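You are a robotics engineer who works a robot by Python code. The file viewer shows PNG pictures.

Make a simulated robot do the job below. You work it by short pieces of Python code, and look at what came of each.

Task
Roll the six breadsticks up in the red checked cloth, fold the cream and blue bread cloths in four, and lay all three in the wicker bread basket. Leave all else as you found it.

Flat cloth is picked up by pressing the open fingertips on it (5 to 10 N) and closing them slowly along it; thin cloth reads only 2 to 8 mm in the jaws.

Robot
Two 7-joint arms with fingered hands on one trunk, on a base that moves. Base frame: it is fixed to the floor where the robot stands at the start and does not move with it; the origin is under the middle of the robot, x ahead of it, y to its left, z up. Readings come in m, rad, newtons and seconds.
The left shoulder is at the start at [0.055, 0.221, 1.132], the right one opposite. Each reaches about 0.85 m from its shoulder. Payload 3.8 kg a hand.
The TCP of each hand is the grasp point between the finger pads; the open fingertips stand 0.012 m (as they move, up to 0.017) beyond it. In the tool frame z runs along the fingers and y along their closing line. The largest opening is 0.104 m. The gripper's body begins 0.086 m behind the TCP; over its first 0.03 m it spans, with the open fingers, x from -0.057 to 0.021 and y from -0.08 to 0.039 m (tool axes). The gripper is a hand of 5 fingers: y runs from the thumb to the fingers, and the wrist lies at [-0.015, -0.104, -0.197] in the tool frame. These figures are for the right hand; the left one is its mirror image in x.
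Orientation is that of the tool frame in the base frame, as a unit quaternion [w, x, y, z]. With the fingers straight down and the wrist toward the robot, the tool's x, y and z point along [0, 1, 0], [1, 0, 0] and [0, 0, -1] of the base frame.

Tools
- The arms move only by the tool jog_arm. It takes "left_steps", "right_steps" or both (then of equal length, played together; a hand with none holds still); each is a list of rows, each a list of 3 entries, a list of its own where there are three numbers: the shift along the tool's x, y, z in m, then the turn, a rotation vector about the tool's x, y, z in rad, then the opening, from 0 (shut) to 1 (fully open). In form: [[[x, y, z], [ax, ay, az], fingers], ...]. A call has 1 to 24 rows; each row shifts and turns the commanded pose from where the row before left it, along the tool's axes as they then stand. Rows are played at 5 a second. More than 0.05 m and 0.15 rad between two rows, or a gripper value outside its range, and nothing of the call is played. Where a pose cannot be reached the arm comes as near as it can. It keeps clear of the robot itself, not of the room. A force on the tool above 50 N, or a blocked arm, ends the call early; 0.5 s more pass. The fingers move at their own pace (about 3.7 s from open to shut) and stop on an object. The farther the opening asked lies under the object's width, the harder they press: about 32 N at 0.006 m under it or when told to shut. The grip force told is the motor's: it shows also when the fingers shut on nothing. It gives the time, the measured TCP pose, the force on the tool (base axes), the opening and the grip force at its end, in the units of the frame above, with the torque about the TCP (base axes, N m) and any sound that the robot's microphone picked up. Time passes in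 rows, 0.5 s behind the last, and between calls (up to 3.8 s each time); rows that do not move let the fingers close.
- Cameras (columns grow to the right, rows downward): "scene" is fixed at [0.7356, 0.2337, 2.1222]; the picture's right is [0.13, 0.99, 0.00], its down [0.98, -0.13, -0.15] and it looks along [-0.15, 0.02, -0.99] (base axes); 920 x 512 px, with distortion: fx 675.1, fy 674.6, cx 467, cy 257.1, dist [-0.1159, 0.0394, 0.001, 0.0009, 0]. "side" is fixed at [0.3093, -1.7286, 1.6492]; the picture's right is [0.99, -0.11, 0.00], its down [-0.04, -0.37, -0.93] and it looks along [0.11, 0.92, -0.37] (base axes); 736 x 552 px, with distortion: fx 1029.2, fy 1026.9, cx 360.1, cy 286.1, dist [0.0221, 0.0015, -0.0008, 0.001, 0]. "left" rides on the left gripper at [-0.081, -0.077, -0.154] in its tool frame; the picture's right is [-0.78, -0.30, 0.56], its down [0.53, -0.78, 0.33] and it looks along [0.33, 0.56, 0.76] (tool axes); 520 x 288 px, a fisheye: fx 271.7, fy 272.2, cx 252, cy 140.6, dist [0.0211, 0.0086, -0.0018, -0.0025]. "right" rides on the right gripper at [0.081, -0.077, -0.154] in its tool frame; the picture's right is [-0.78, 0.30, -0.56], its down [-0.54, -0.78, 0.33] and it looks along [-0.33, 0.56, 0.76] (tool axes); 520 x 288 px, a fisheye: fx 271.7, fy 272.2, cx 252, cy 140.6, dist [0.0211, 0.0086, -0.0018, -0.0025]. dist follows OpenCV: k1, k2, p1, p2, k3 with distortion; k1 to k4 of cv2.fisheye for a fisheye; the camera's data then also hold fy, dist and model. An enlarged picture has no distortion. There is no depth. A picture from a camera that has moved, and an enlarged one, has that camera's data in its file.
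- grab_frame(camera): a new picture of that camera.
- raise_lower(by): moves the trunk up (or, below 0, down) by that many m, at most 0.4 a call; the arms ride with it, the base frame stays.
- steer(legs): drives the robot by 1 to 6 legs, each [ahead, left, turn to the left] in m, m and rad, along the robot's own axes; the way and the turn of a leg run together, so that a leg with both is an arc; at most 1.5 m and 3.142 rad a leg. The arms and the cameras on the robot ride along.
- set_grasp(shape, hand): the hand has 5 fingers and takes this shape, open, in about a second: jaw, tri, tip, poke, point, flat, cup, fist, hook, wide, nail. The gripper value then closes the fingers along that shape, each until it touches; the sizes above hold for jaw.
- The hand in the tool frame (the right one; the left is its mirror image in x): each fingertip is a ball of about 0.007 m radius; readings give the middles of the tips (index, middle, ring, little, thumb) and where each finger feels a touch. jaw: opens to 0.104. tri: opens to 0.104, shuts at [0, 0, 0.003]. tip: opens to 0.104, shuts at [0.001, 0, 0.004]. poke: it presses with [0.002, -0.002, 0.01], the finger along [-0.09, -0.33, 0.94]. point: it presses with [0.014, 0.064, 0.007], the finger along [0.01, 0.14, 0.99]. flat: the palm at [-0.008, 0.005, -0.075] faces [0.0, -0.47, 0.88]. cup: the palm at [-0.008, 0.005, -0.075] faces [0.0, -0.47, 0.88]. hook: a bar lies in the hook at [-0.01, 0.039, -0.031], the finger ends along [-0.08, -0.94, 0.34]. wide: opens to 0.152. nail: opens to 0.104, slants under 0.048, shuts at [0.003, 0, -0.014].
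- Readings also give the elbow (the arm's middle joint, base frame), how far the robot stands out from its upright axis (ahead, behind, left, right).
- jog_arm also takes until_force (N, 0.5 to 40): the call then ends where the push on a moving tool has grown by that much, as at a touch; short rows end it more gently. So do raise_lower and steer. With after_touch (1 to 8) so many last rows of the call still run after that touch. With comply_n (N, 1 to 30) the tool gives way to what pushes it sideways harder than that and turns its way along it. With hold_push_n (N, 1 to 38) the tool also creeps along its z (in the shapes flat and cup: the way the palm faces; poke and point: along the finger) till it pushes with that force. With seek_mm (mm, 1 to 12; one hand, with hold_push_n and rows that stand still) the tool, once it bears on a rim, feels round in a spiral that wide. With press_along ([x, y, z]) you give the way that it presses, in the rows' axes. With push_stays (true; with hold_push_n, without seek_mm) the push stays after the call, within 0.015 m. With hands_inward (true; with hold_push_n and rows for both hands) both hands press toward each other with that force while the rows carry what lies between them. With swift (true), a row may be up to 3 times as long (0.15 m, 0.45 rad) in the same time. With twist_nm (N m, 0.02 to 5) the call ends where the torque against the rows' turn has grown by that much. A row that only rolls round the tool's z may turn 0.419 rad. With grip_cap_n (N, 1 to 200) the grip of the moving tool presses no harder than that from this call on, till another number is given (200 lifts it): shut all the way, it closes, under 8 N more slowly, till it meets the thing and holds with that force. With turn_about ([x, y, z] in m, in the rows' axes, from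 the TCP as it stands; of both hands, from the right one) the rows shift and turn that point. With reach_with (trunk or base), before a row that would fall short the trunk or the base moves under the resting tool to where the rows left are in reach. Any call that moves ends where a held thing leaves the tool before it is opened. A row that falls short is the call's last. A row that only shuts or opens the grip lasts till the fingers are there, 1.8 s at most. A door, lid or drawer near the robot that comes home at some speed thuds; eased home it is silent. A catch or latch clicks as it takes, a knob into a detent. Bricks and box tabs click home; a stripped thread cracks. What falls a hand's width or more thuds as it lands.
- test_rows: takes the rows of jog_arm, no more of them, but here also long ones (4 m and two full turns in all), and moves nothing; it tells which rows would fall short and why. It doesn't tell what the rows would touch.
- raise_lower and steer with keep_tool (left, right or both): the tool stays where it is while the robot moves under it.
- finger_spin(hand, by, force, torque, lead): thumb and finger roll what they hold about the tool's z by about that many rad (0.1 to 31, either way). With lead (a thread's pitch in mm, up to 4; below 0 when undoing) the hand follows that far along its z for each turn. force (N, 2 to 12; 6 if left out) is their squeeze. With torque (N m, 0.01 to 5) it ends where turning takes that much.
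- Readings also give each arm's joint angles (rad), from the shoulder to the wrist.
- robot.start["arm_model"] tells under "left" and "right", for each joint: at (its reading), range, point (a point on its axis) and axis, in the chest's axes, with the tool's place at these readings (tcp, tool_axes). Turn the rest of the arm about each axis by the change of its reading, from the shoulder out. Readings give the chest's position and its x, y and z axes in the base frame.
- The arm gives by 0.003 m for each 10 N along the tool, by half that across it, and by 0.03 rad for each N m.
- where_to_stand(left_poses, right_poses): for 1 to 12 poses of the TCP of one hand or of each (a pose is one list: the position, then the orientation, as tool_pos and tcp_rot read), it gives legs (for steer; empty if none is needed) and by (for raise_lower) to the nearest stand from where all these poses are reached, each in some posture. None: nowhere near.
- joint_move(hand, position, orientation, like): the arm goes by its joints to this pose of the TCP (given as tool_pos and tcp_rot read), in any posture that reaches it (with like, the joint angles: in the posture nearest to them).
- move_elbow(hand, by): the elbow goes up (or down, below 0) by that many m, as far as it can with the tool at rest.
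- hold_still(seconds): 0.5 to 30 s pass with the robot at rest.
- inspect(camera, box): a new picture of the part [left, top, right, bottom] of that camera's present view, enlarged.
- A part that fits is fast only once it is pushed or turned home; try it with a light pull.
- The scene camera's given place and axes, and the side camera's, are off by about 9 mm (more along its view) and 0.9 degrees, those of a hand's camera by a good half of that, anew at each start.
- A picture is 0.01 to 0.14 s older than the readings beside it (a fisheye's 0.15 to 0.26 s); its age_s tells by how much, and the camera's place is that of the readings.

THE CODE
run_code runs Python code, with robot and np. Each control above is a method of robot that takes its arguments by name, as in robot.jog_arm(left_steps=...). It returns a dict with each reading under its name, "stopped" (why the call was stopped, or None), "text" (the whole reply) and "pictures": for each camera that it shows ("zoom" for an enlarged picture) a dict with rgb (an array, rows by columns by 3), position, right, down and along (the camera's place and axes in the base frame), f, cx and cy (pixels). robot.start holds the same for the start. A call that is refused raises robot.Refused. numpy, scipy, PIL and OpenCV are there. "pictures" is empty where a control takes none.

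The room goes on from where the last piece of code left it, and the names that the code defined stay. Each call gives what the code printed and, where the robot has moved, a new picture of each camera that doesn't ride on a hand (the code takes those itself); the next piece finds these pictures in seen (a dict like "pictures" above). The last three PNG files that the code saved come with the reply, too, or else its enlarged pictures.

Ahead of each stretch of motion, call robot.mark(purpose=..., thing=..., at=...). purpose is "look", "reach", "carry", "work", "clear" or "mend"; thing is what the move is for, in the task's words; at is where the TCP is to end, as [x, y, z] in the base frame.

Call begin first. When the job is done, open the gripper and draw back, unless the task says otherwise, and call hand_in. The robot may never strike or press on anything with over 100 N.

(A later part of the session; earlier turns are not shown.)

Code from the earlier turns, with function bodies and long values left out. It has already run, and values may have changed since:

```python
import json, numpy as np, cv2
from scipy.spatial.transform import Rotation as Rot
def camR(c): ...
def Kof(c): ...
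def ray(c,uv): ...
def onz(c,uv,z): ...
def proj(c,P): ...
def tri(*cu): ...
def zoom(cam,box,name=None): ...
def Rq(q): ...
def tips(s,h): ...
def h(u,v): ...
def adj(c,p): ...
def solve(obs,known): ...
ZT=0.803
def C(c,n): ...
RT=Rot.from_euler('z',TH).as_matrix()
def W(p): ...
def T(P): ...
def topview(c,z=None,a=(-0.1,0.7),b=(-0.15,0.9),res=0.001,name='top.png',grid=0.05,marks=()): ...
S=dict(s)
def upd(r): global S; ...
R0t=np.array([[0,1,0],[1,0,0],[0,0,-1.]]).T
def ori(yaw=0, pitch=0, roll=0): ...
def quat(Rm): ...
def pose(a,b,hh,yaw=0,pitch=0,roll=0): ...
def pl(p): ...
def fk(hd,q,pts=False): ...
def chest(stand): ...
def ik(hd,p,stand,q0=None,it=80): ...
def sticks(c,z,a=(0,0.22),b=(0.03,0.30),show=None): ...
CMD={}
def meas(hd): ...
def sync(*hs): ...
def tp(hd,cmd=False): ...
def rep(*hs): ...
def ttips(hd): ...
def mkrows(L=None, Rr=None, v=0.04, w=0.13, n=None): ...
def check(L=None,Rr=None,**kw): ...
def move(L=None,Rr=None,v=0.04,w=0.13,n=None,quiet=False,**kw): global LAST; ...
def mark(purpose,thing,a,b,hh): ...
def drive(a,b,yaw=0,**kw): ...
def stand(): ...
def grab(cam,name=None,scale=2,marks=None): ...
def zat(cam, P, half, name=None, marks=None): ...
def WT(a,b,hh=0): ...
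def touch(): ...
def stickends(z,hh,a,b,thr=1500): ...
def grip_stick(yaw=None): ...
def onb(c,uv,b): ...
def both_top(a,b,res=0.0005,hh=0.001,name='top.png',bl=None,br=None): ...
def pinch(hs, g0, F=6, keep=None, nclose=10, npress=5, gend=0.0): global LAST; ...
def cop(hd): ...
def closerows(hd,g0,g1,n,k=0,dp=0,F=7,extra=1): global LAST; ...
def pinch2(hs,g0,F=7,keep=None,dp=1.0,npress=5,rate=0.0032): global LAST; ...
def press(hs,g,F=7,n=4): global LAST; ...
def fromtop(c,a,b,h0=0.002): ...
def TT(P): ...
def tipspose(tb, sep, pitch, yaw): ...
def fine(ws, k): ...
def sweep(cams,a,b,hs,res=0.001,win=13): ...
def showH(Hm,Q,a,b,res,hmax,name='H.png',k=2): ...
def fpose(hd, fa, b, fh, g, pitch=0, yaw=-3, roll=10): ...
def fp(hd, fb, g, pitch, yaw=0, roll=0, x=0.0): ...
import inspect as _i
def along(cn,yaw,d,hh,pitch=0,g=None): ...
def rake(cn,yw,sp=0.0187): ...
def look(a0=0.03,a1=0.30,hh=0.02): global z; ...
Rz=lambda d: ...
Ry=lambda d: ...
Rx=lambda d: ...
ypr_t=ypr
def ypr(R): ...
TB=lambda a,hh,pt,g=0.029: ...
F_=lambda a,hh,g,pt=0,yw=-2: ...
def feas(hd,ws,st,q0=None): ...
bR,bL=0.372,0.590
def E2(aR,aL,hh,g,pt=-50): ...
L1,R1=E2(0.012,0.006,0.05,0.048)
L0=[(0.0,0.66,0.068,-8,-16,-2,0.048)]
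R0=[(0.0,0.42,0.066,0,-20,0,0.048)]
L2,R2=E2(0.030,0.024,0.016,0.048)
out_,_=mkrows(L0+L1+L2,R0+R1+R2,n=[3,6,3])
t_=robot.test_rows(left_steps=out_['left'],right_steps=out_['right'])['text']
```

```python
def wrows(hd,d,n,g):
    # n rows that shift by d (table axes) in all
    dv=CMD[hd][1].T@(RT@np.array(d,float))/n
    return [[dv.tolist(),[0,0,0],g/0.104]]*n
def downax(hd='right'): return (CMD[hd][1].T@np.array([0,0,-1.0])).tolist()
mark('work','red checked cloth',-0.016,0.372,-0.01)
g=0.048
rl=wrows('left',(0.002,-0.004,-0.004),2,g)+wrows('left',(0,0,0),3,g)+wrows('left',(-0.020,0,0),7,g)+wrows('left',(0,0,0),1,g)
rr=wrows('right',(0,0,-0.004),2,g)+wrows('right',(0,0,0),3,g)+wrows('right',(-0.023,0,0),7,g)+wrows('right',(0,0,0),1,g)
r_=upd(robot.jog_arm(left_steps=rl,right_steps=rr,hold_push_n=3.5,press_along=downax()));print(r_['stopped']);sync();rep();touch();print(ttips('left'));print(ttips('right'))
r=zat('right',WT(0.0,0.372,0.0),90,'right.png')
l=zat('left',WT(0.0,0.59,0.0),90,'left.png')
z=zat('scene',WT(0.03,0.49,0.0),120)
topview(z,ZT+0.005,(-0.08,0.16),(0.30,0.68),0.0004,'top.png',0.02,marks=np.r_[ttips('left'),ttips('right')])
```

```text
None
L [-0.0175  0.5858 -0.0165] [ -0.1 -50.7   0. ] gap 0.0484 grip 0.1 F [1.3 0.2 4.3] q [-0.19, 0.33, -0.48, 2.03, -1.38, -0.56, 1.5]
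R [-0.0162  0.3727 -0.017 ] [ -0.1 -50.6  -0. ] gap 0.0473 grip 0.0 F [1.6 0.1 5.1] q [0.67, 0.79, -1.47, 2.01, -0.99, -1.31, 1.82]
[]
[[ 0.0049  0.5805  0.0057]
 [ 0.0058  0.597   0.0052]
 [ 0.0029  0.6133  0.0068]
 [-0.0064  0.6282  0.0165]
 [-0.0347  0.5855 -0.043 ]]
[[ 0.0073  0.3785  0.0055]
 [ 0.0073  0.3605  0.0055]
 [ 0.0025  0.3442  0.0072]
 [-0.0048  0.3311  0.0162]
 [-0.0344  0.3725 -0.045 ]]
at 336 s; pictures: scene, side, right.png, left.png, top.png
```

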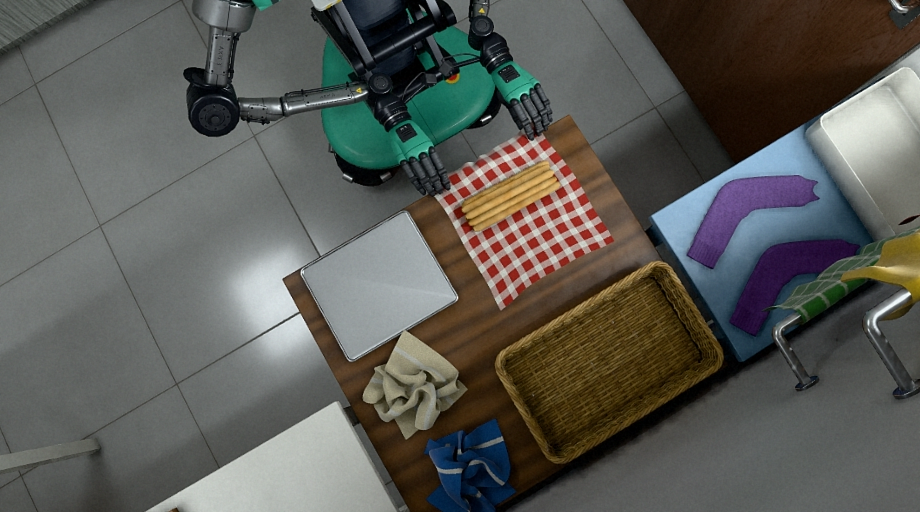

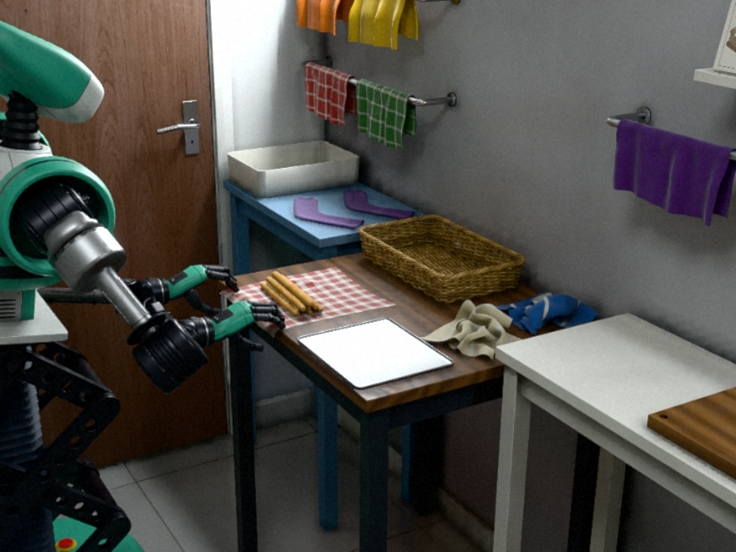

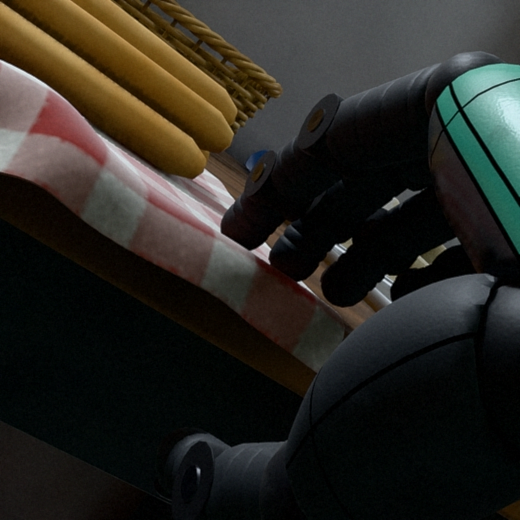

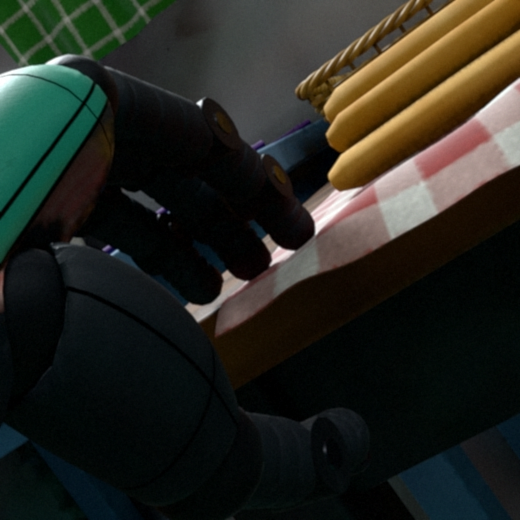

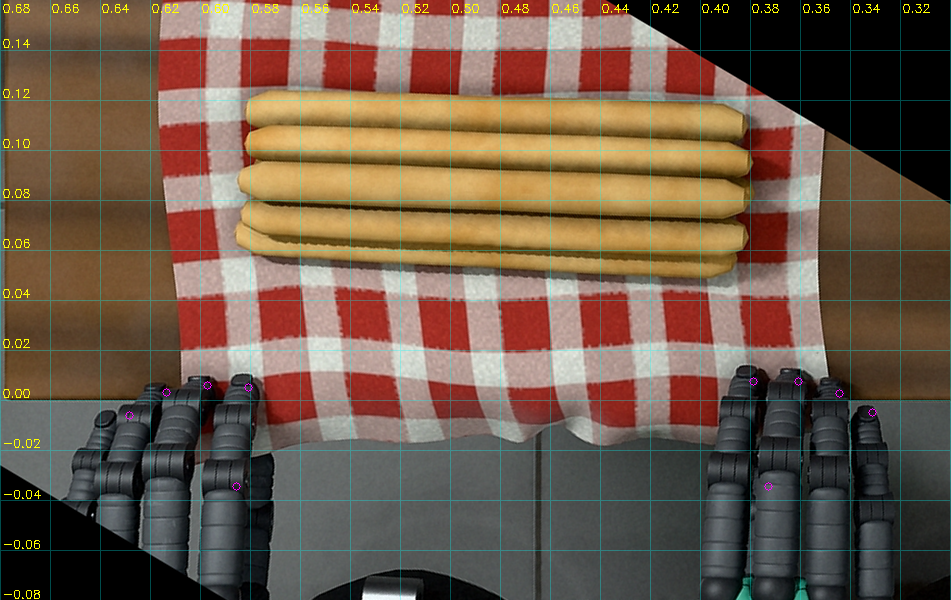

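```python
CMD['left']=pose(-0.017,0.586,-0.0177,0,-50,0);CMD['right']=pose(-0.016,0.372,-0.0184,0,-50,0)
bL=0.586
def TH2(aR,aL,hh,g,pt=-50): return [tipspose((aL,bL,hh),g+0.014,pt,0)],[tipspose((aR,bR,hh),g+0.014,pt,0)]
def cat(*ps): return dict(L=sum([p[0] for p in ps],[]),Rr=sum([p[1] for p in ps],[]))
mark('reach','red checked cloth',-0.004,0.372,0.006)
ps=[TH2(-0.033,-0.033,-0.037,0.048),TH2(-0.009,-0.008,-0.032,0.048)]
gs=[0.0427,0.0373,0.032,0.0267,0.0213]
for g in gs: ps.append(TH2(-0.009,-0.008,0.0135-(g+0.014)*0.766,g))
move(**cat(*ps),n=[1,3]+[1]*len(gs));touch();print(ttips('left'));print(ttips('right'))
r=zat('right',WT(0.0,0.372,0.0),70,'right.png')
l=zat('left',WT(0.0,0.59,0.0),70,'left.png')
zs=zat('side',WT(0.0,0.42,0.0),50,'zs.png')
```

```text
L [0.0011 0.586  0.0004] [  0.1 -50.3   0.1] gap 0.0244 grip 12.7 F [ 0.3  0.7 -0.6] q [-0.13, 0.32, -0.47, 2.05, -1.23, -0.56, 1.36]
R [0.0002 0.372  0.0008] [ -0.1 -50.   -0.1] gap 0.0247 grip 18.7 F [ 0.3 -0.7 -0.5] q [0.7, 0.8, -1.42, 2.04, -0.92, -1.28, 1.77]
[]
[[ 0.0128  0.58    0.0102]
 [ 0.0146  0.5974  0.0133]
 [ 0.013   0.6138  0.0126]
 [ 0.004   0.6297  0.0221]
 [-0.007   0.5853 -0.0101]]
[[ 0.0126  0.378   0.0104]
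 [ 0.015   0.3613  0.0121]
 [ 0.0118  0.3444  0.0136]
 [ 0.0026  0.3304  0.0237]
 [-0.0091  0.3725 -0.0134]]
at 339 s; pictures: scene, side, right.png, left.png, zs.png
```

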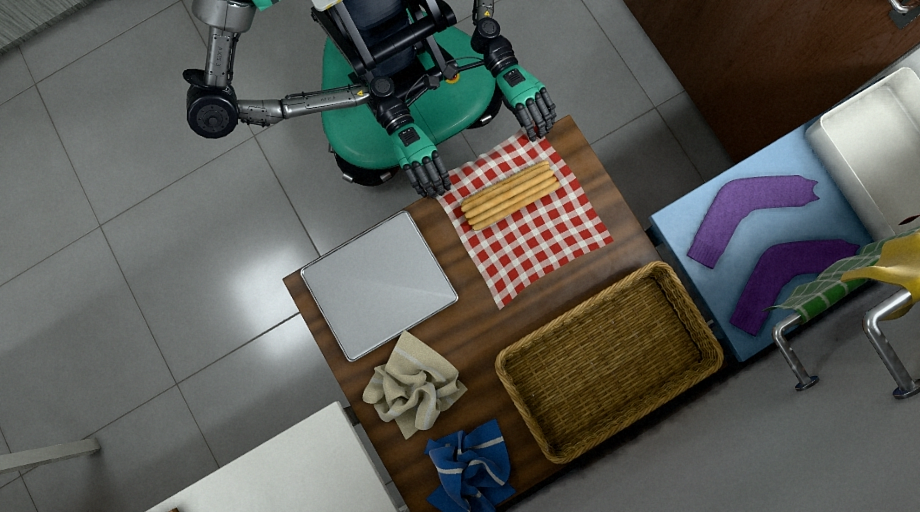

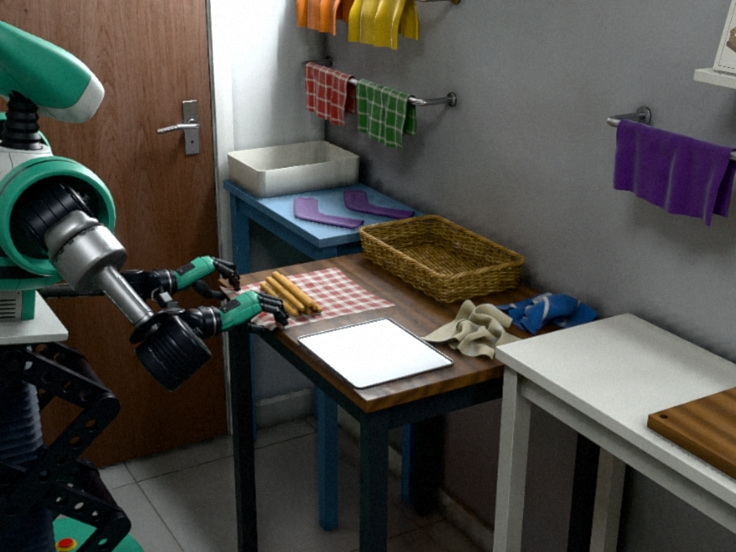

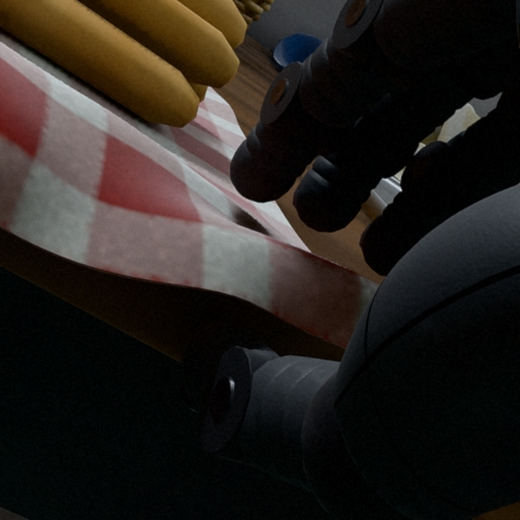

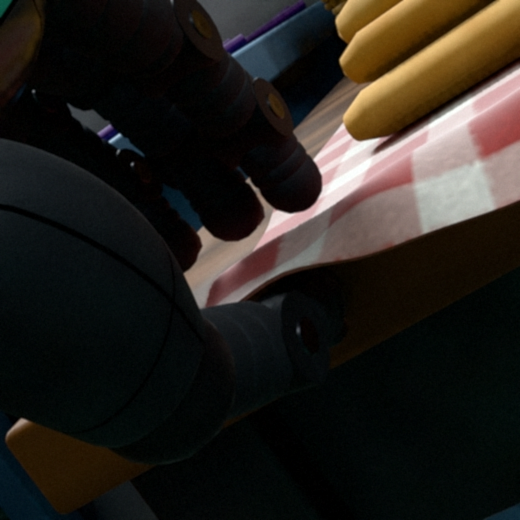

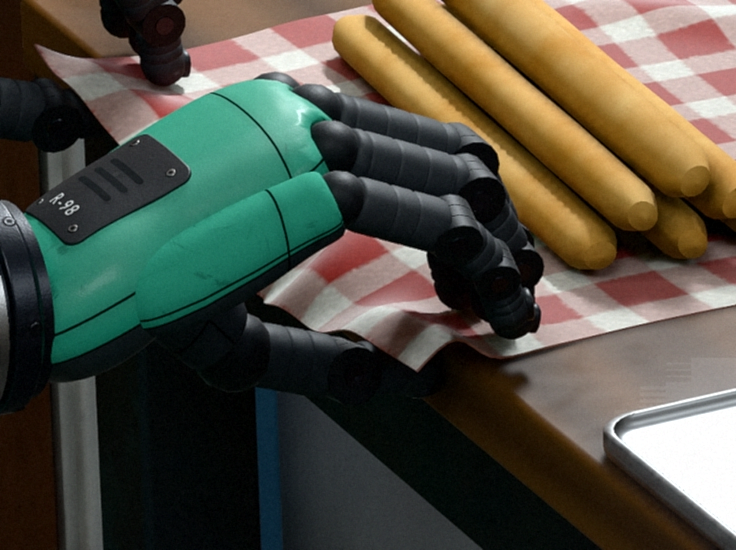

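```python
ps=[TH2(-0.009,-0.008,0.0135-(g+0.014)*0.766,g) for g in (0.016,0.0107,0.005,0.0)]
ps.append(TH2(-0.008,-0.007,0.004,0.0))
move(**cat(*ps),n=[1,1,1,1,3]);touch();print(ttips('left'));print(ttips('right'))
r=zat('right',WT(0.0,0.372,0.005),70,'right.png')
l=zat('left',WT(0.0,0.59,0.005),70,'left.png')
zs=zat('side',WT(0.0,0.42,0.0),50,'zs.png')
```

```text
L [-0.0049  0.5856  0.0105] [  0.1 -50.3   0.1] gap 0.0 grip 31.8 F [ 0.1  0.6 -0.4] q [-0.15, 0.33, -0.47, 2.09, -1.19, -0.58, 1.32]
R [-0.0066  0.372   0.0104] [ -0.  -50.1  -0. ] gap 0.0 grip 31.7 F [ 0.4 -0.4 -0.5] q [0.69, 0.82, -1.42, 2.08, -0.92, -1.29, 1.75]
[]
[[ 0.0008  0.5785  0.0106]
 [-0.0008  0.5965  0.007 ]
 [-0.0048  0.613   0.0105]
 [-0.0133  0.6287  0.0199]
 [-0.0069  0.5855  0.0026]]
[[-0.0004  0.3786  0.0109]
 [ 0.0003  0.3615  0.0097]
 [-0.0058  0.3442  0.0097]
 [-0.0145  0.3297  0.0199]
 [-0.0068  0.3707  0.0041]]
at 341 s; pictures: scene, side, right.png, left.png, zs.png
```

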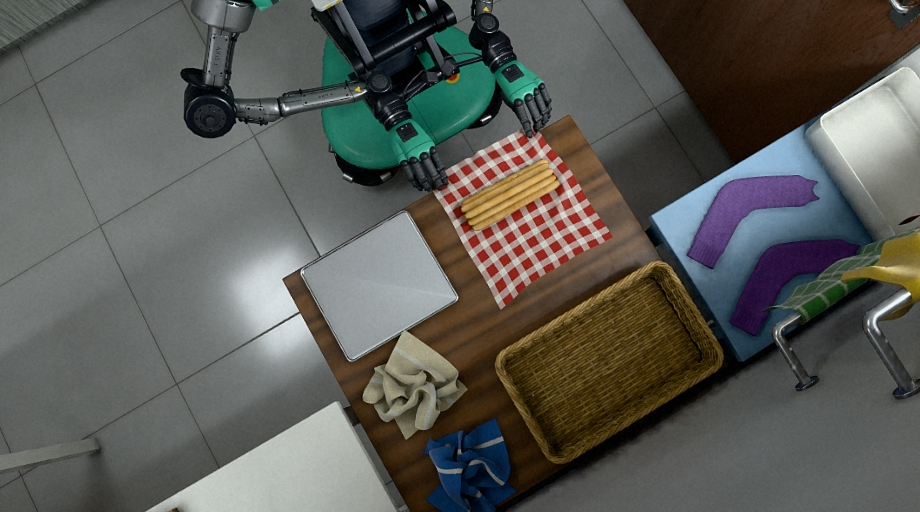

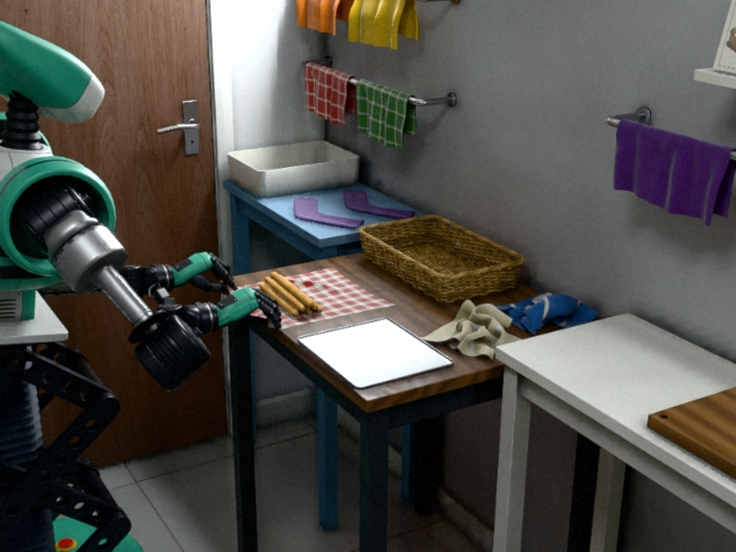

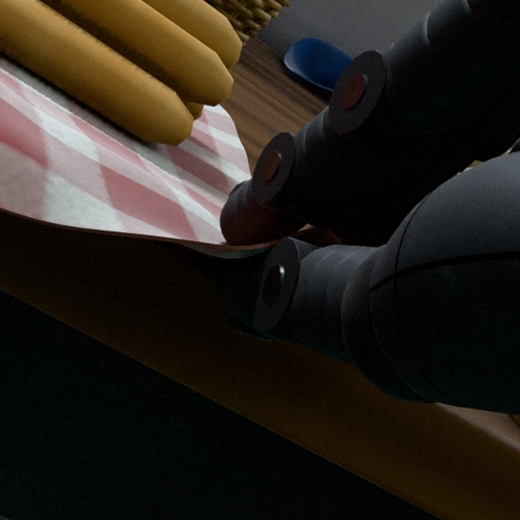

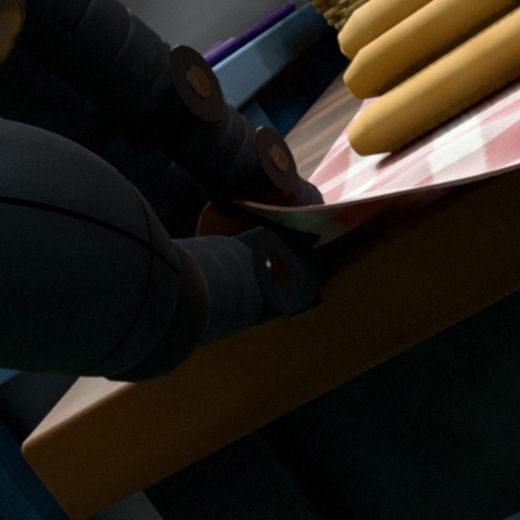

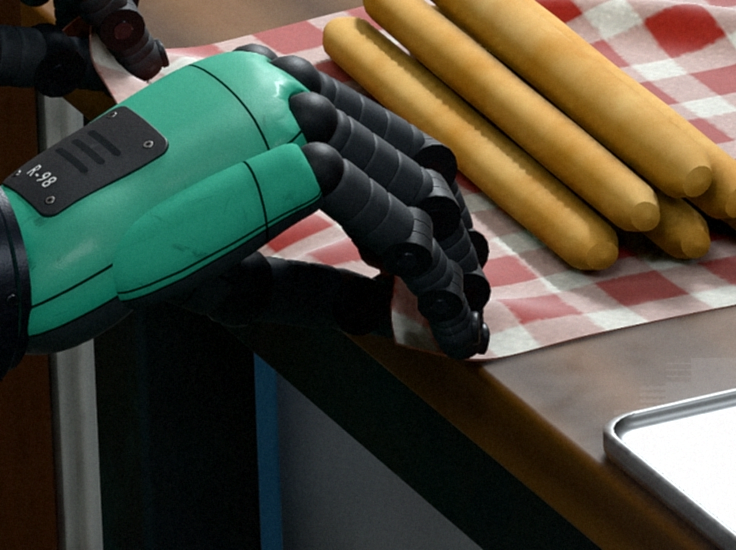

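```python
z=zat('scene',WT(0.09,0.49,0.0),125)
topview(z,ZT+0.009,(-0.06,0.28),(0.30,0.68),0.0004,'top.png',0.02,marks=np.r_[ttips('left'),ttips('right')])
```

```text
at 342 s; pictures: top.png
```

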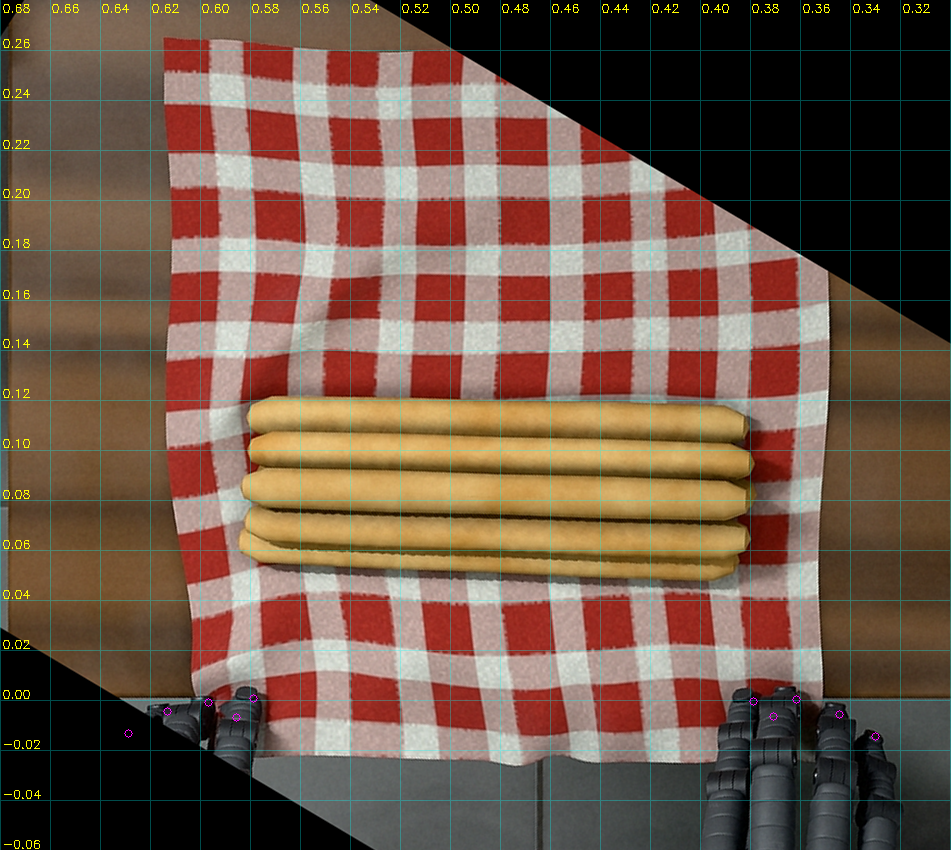

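```python
def pin(P,pt,yaw=0,roll=0,g=0.0):
    # waypoint that puts the pinch point at P (table a,b,h)
    Rm=RT.T@ori(yaw,pt,roll);p=np.array(P)-Rm@np.array([0,-0.0007,0.0045]);return (p[0],p[1],p[2],yaw,pt,roll,g)
def inv(c1,l0,th,r=0.0102):
    t=np.radians(th);l=l0-r*t;return np.array([c1-r*np.sin(t)-l*np.cos(t),0.0092-r*np.cos(t)+0.001+l*np.sin(t)])
Lw=[];Rw=[]
for th,pt,f in ((25,-44,0.3),(50,-32,0.6),(75,-17,0.9),(95,-3,1),(110,8,1)):
    pr=inv(0.056,0.0595,th);pq=inv(0.063,0.0655,th);dh=-0.0025*(-pt/50)
    Rw.append(pin((pr[0]+0.0015,0.372-0.003*f,pr[1]+dh),pt));Lw.append(pin((pq[0]+0.002,0.586+0.007*f,pq[1]+dh),pt))
print(np.round(Lw,3));print(np.round(Rw,3))
check(L=Lw,Rr=Rw,n=[2,2,2,2,2])
mark('work','red checked cloth',*Rw[-1][:3])
move(L=Lw,Rr=Rw,n=[2,2,2,2,2]);touch()
z=zat('scene',WT(0.09,0.49,0.0),125,'z1.png')
r=zat('right',WT(0.08,0.42,0.03),130,'right.png')
zs=zat('side',WT(0.07,0.42,0.03),50,'zs.png')
```

```text
[[  0.003   0.588   0.028   0.    -44.      0.      0.   ]
 [  0.019   0.59    0.05    0.    -32.      0.      0.   ]
 [  0.041   0.592   0.062   0.    -17.      0.      0.   ]
 [  0.06    0.593   0.064   0.     -3.      0.      0.   ]
 [  0.072   0.593   0.062   0.      8.      0.      0.   ]]
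[[  0.001   0.371   0.026   0.    -44.      0.      0.   ]
 [  0.015   0.37    0.045   0.    -32.      0.      0.   ]
 [  0.035   0.369   0.056   0.    -17.      0.      0.   ]
 [  0.052   0.369   0.058   0.     -3.      0.      0.   ]
 [  0.063   0.369   0.056   0.      8.      0.      0.   ]]
11 rows: every row is in reach
left 
L [0.0729 0.5921 0.0603] [ 0.2  8.1 -0.1] gap 0.0 grip 31.7 F [ 0.1 -2.1 -0.1] q [0.77, 0.22, -0.42, 1.71, 0.24, -1.71, 0.45]
R [0.063  0.3691 0.0552] [0.  8.2 0.2] gap 0.0 grip 32.1 F [ 0.   2.2 -0.4] q [1.17, 0.61, -1.06, 1.73, 0.74, -1.48, 0.93]
[]
at 345 s; pictures: scene, side, z1.png, right.png, zs.png
```

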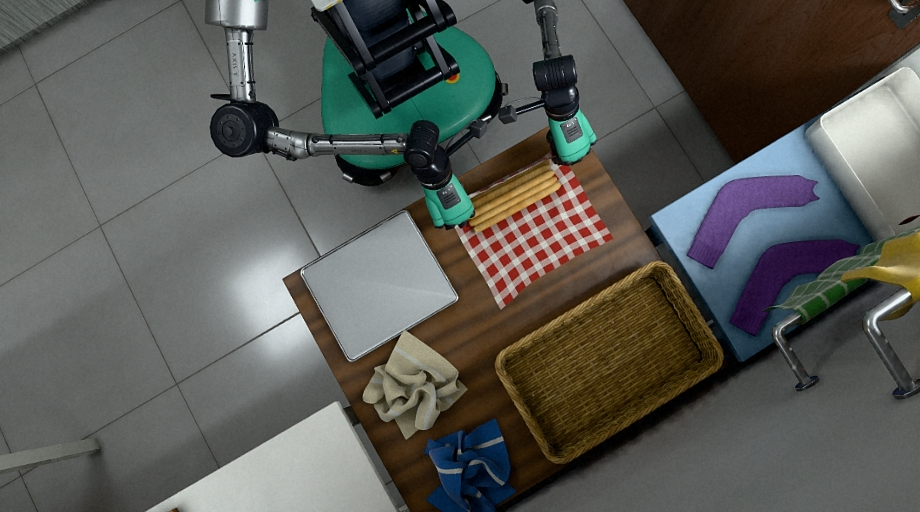

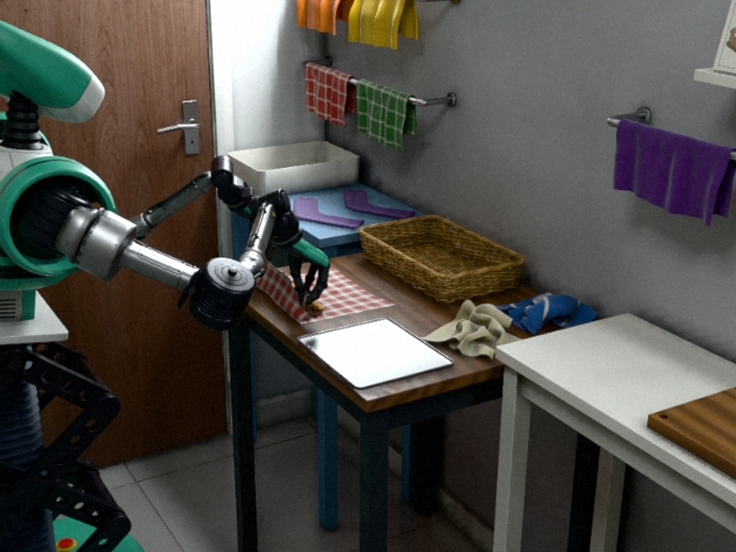

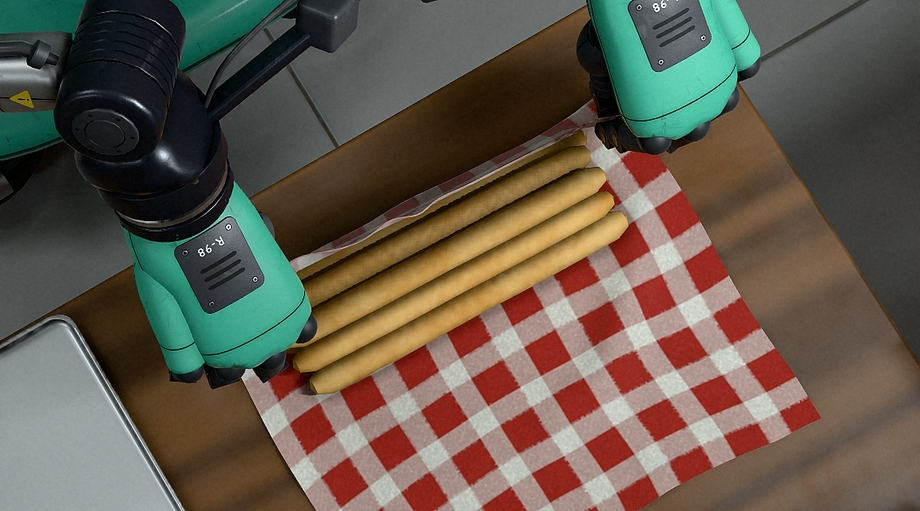

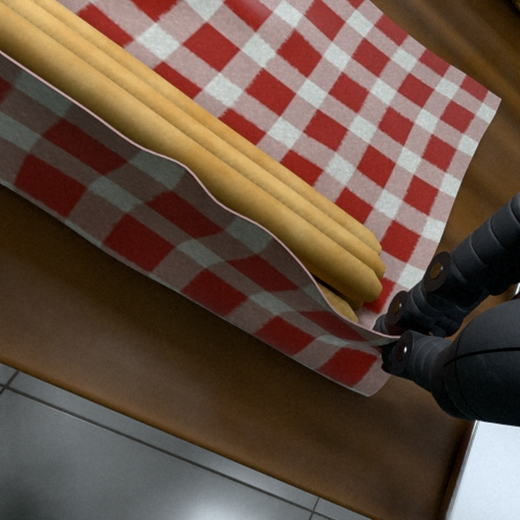

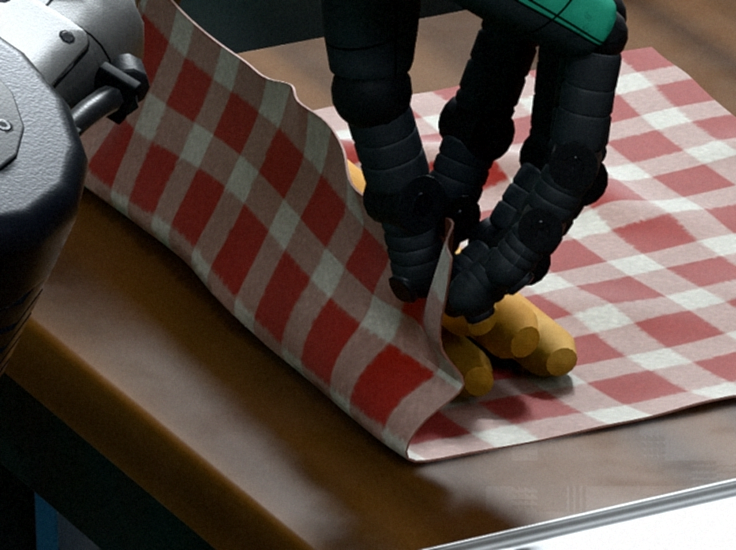

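```python
Lw=[pin((0.086,0.592,0.0545),16)];Rw=[pin((0.078,0.370,0.0505),16)]
move(L=Lw,Rr=Rw,n=[4]);touch()
z=zat('scene',WT(0.09,0.49,0.0),125,'z1.png')
l=zat('left',WT(0.08,0.54,0.03),130,'left.png')
zs=zat('side',WT(0.07,0.42,0.03),50,'zs.png')
```

```text
L [0.0882 0.5916 0.0574] [-0.1 15.9  0.1] gap 0.0 grip 32.0 F [ 0.1 -1.   0. ] q [0.92, 0.22, -0.49, 1.49, 0.38, -1.74, 0.46]
R [0.0798 0.3703 0.0536] [-0.  15.8  0.3] gap 0.0 grip 32.1 F [ 0.1  0.8 -0.1] q [1.23, 0.51, -1.05, 1.51, 0.85, -1.53, 0.82]
[]
at 348 s; pictures: scene, side, z1.png, left.png, zs.png
```

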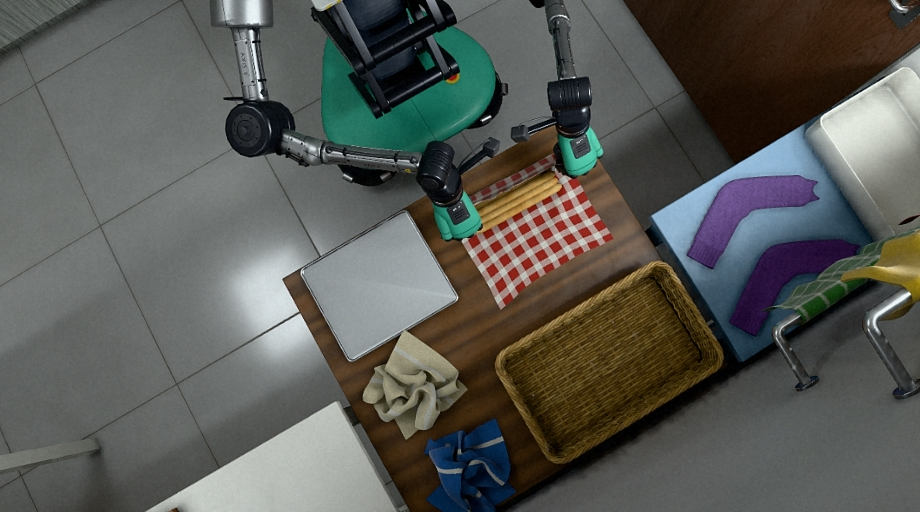

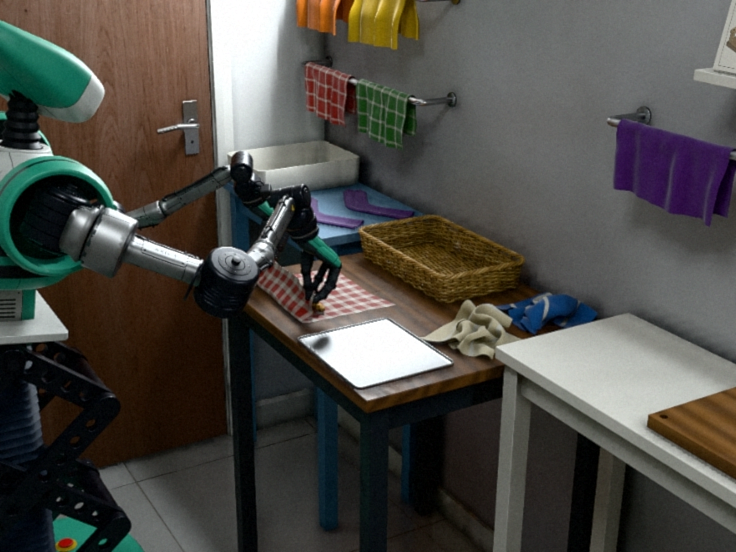

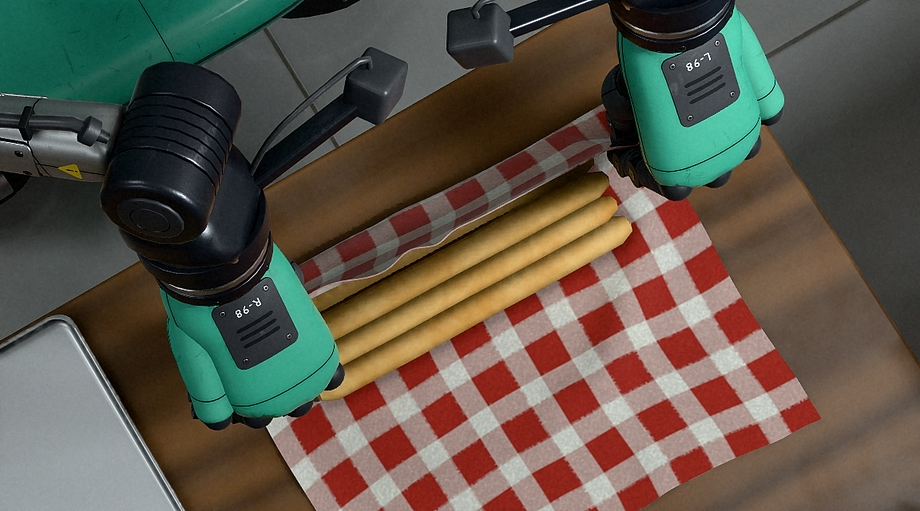

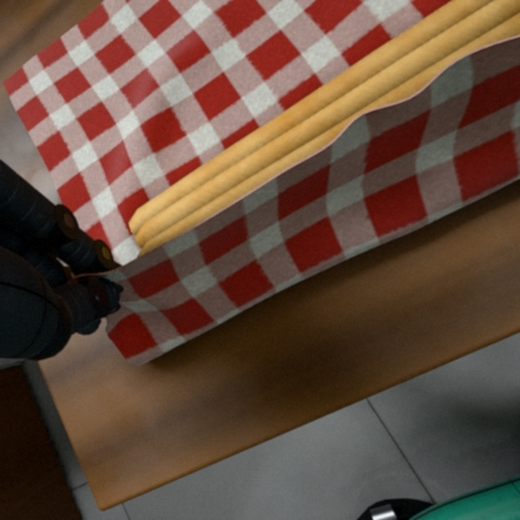

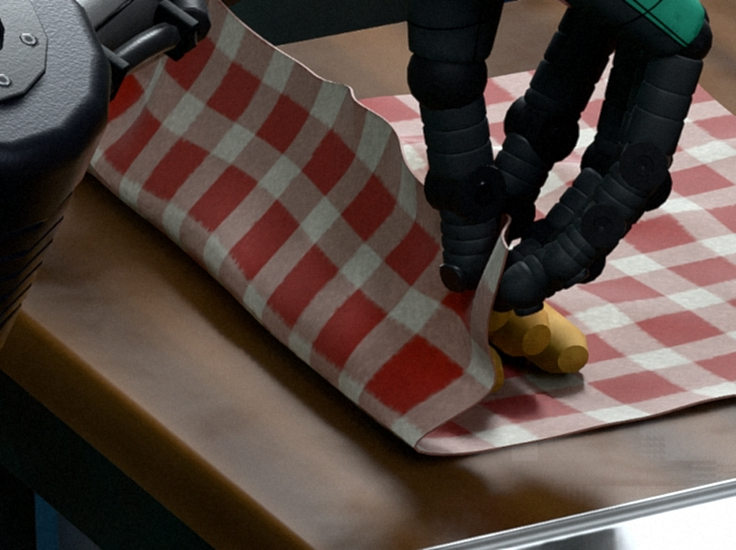

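```python
Lw=[(0.091,0.592,0.060,0,10,0,0.016),(0.128,0.592,0.059,0,3,0,0.022),(0.145,0.595,0.085,-10,0,0,0.03)]
Rw=[(0.083,0.370,0.057,0,10,0,0.016),(0.122,0.370,0.057,0,3,0,0.022),(0.140,0.367,0.085,10,0,0,0.03)]
move(L=Lw,Rr=Rw,n=[3,4,2]);touch()
z=zat('scene',WT(0.11,0.49,0.0),125,'z1.png')
l=zat('left',WT(0.09,0.52,0.03),140,'left.png')
zs=zat('side',WT(0.09,0.42,0.03),50,'zs.png')
```

```text
L [0.1461 0.5943 0.0841] [-10.2  -0.1   0.1] gap 0.0294 grip 0.1 F [-0.1  0.3  0. ] q [0.94, 0.27, -0.48, 1.49, 0.41, -1.45, 0.28]
R [0.1401 0.3669 0.0843] [10.1  0.1  0.1] gap 0.0286 grip 0.1 F [-0.1 -0.3 -0.1] q [1.26, 0.55, -1.06, 1.5, 0.77, -1.26, 0.65]
[]
at 351 s; pictures: scene, side, z1.png, left.png, zs.png
```

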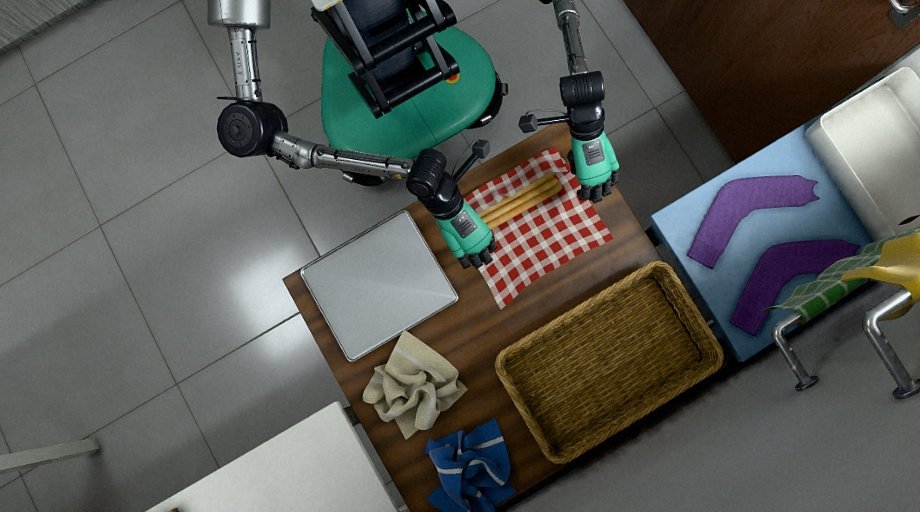

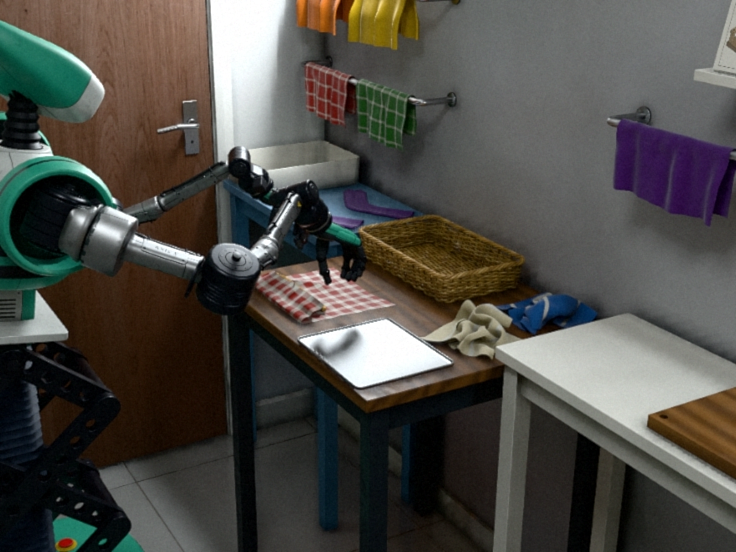

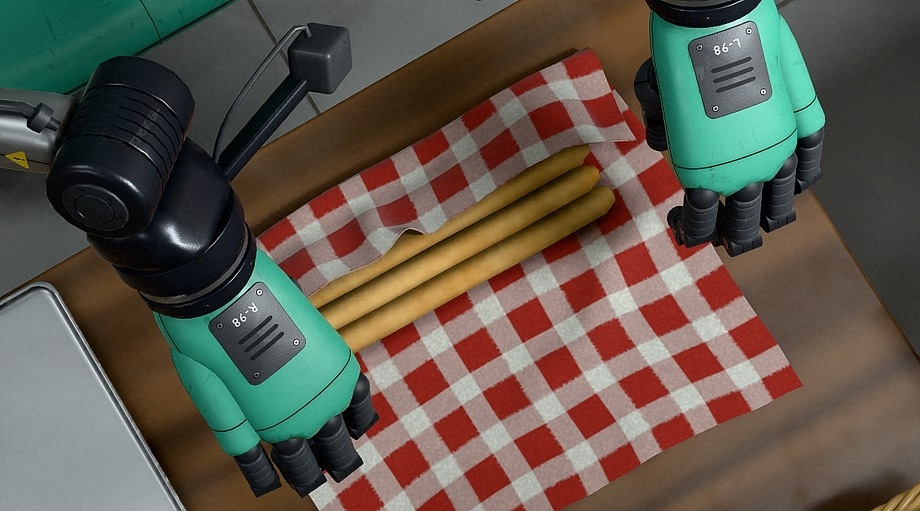

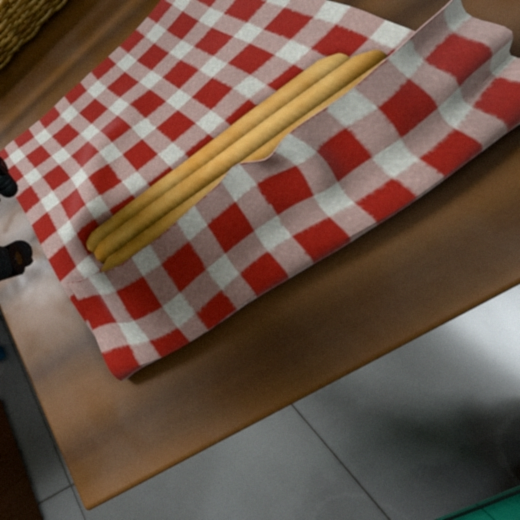

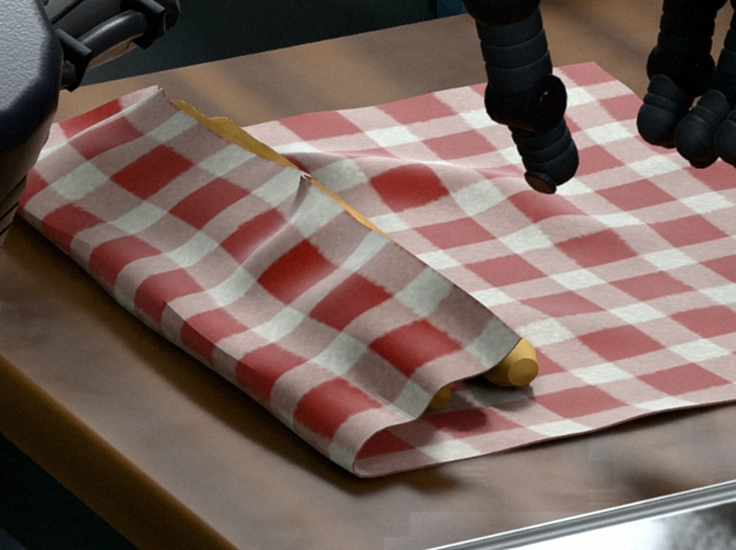

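```python
z=zat('scene',WT(0.14,0.49,0.0),125)
topview(z,ZT+0.009,(0.0,0.30),(0.30,0.68),0.0004,'top.png',0.02)
r=zat('right',WT(0.09,0.44,0.03),140,'right.png')
r0=grab('right');l0=grab('left')
Hs=sweep([r0,l0,z],(0.02,0.14),(0.40,0.58),np.arange(0,0.06,0.001))
print(type(Hs),[np.shape(x) for x in Hs] if isinstance(Hs,tuple) else np.shape(Hs))
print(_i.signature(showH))
```

```text
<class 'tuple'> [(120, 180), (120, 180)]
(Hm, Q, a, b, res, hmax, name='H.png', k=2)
at 351 s; pictures: top.png, right.png
```

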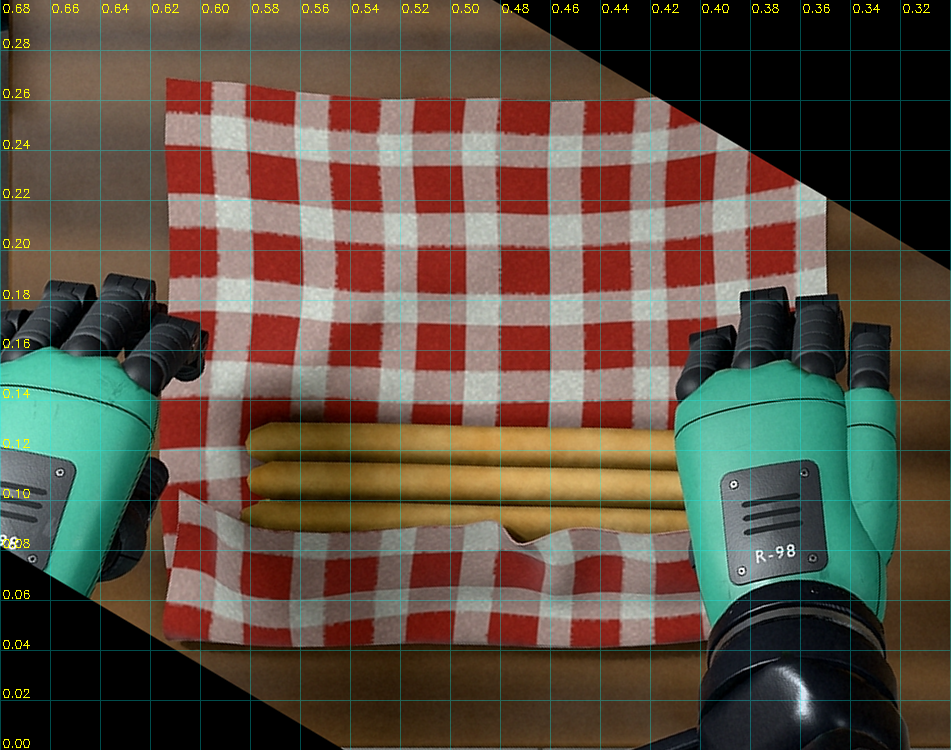

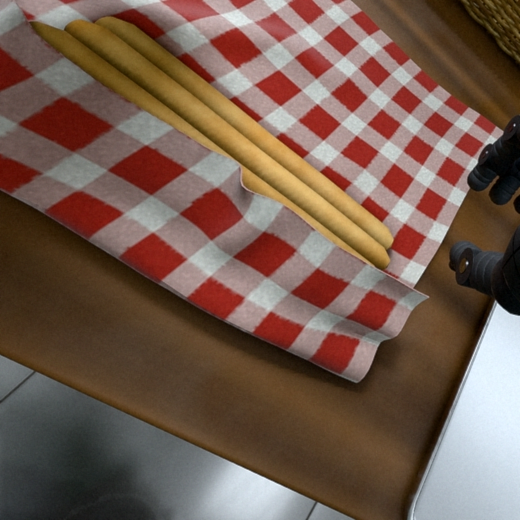

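```python
qL=np.array(S['left_joint angles']);qR=np.array(S['right_joint angles'])
def sidepose(hd,P,tb=0,yaw=90,pt=0,g=None):
    # hand turned sideways (fingers inward), tipped by tb about the table's b axis; P = pinch point
    sg=1 if hd=='right' else -1
    M_=Rot.from_euler('y',tb,degrees=True).as_matrix()@Rot.from_euler('z',sg*yaw,degrees=True).as_matrix()@Rot.from_euler('y',pt,degrees=True).as_matrix()
    p=np.array(P)-(M_@R0t)@np.array([0,0,0.004])
    return (*p,*ypr_t(M_))+(() if g is None else (g,))
for sa in (-0.39,-0.37,-0.35,-0.33):
    st=(sa,0.478,0,0)
    for hd,b in (('right',0.40),('left',0.565)):
        ws=[sidepose(hd,(0.247,b,0.05),0,45),sidepose(hd,(0.247,b,0.008)),sidepose(hd,(0.135,b,0.135),-10),sidepose(hd,(0.06,b,0.10),-20),sidepose(hd,(0.02,b,0.015),-35)]
        o_,q,el=feas(hd,ws,st);print(sa,hd,np.array(o_).tolist(),q.round(2))
c=grab('scene');z=zat('scene',WT(0.24,0.45,0.0),110);topview(z,ZT+0.002,(0.16,0.36),(0.30,0.68),0.0004,'top.png',0.02)
```

```text
-0.39 right [[0.0, 0.93], [0.0, 0.59], [0.0, 0.76], [0.0, 0.34], [0.0, 0.14]] [ 0.73  1.12 -1.06  2.37  0.74 -0.73 -0.52]
-0.39 left [[0.0, 0.87], [0.0, 0.59], [0.0, 0.76], [0.0, 0.34], [0.0, 0.14]] [ 0.72  1.14 -1.05  2.38  0.75 -0.71 -0.53]
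-0.37 right [[0.0, 0.95], [0.0, 0.67], [0.0, 0.7], [0.0, 0.26], [0.0, 0.08]] [ 0.69  1.16 -1.07  2.43  0.67 -0.73 -0.46]
-0.37 left [[0.0, 0.86], [0.0, 0.66], [0.0, 0.7], [0.0, 0.26], [0.0, 0.08]] [ 0.68  1.18 -1.06  2.44  0.69 -0.71 -0.47]
-0.35 right [[0.0, 0.95], [0.0, 0.69], [0.0, 0.61], [0.0, 0.19], [0.0, 0.02]] [ 0.65  1.19 -1.07  2.49  0.6  -0.73 -0.4 ]
-0.35 left [[0.0, 0.86], [0.0, 0.69], [0.0, 0.61], [0.0, 0.19], [0.0, 0.02]] [ 0.64  1.22 -1.06  2.5   0.61 -0.71 -0.42]
-0.33 right [[0.0, 0.87], [0.0, 0.72], [0.0, 0.53], [0.0, 0.12], [0.022, 0.0]] [ 0.6   1.23 -1.08  2.51  0.52 -0.73 -0.35]
-0.33 left [[0.0, 0.86], [0.0, 0.71], [0.0, 0.53], [0.0, 0.12], [0.0241, 0.0]] [ 0.59  1.25 -1.07  2.51  0.53 -0.7  -0.36]
at 351 s; pictures: top.png
```

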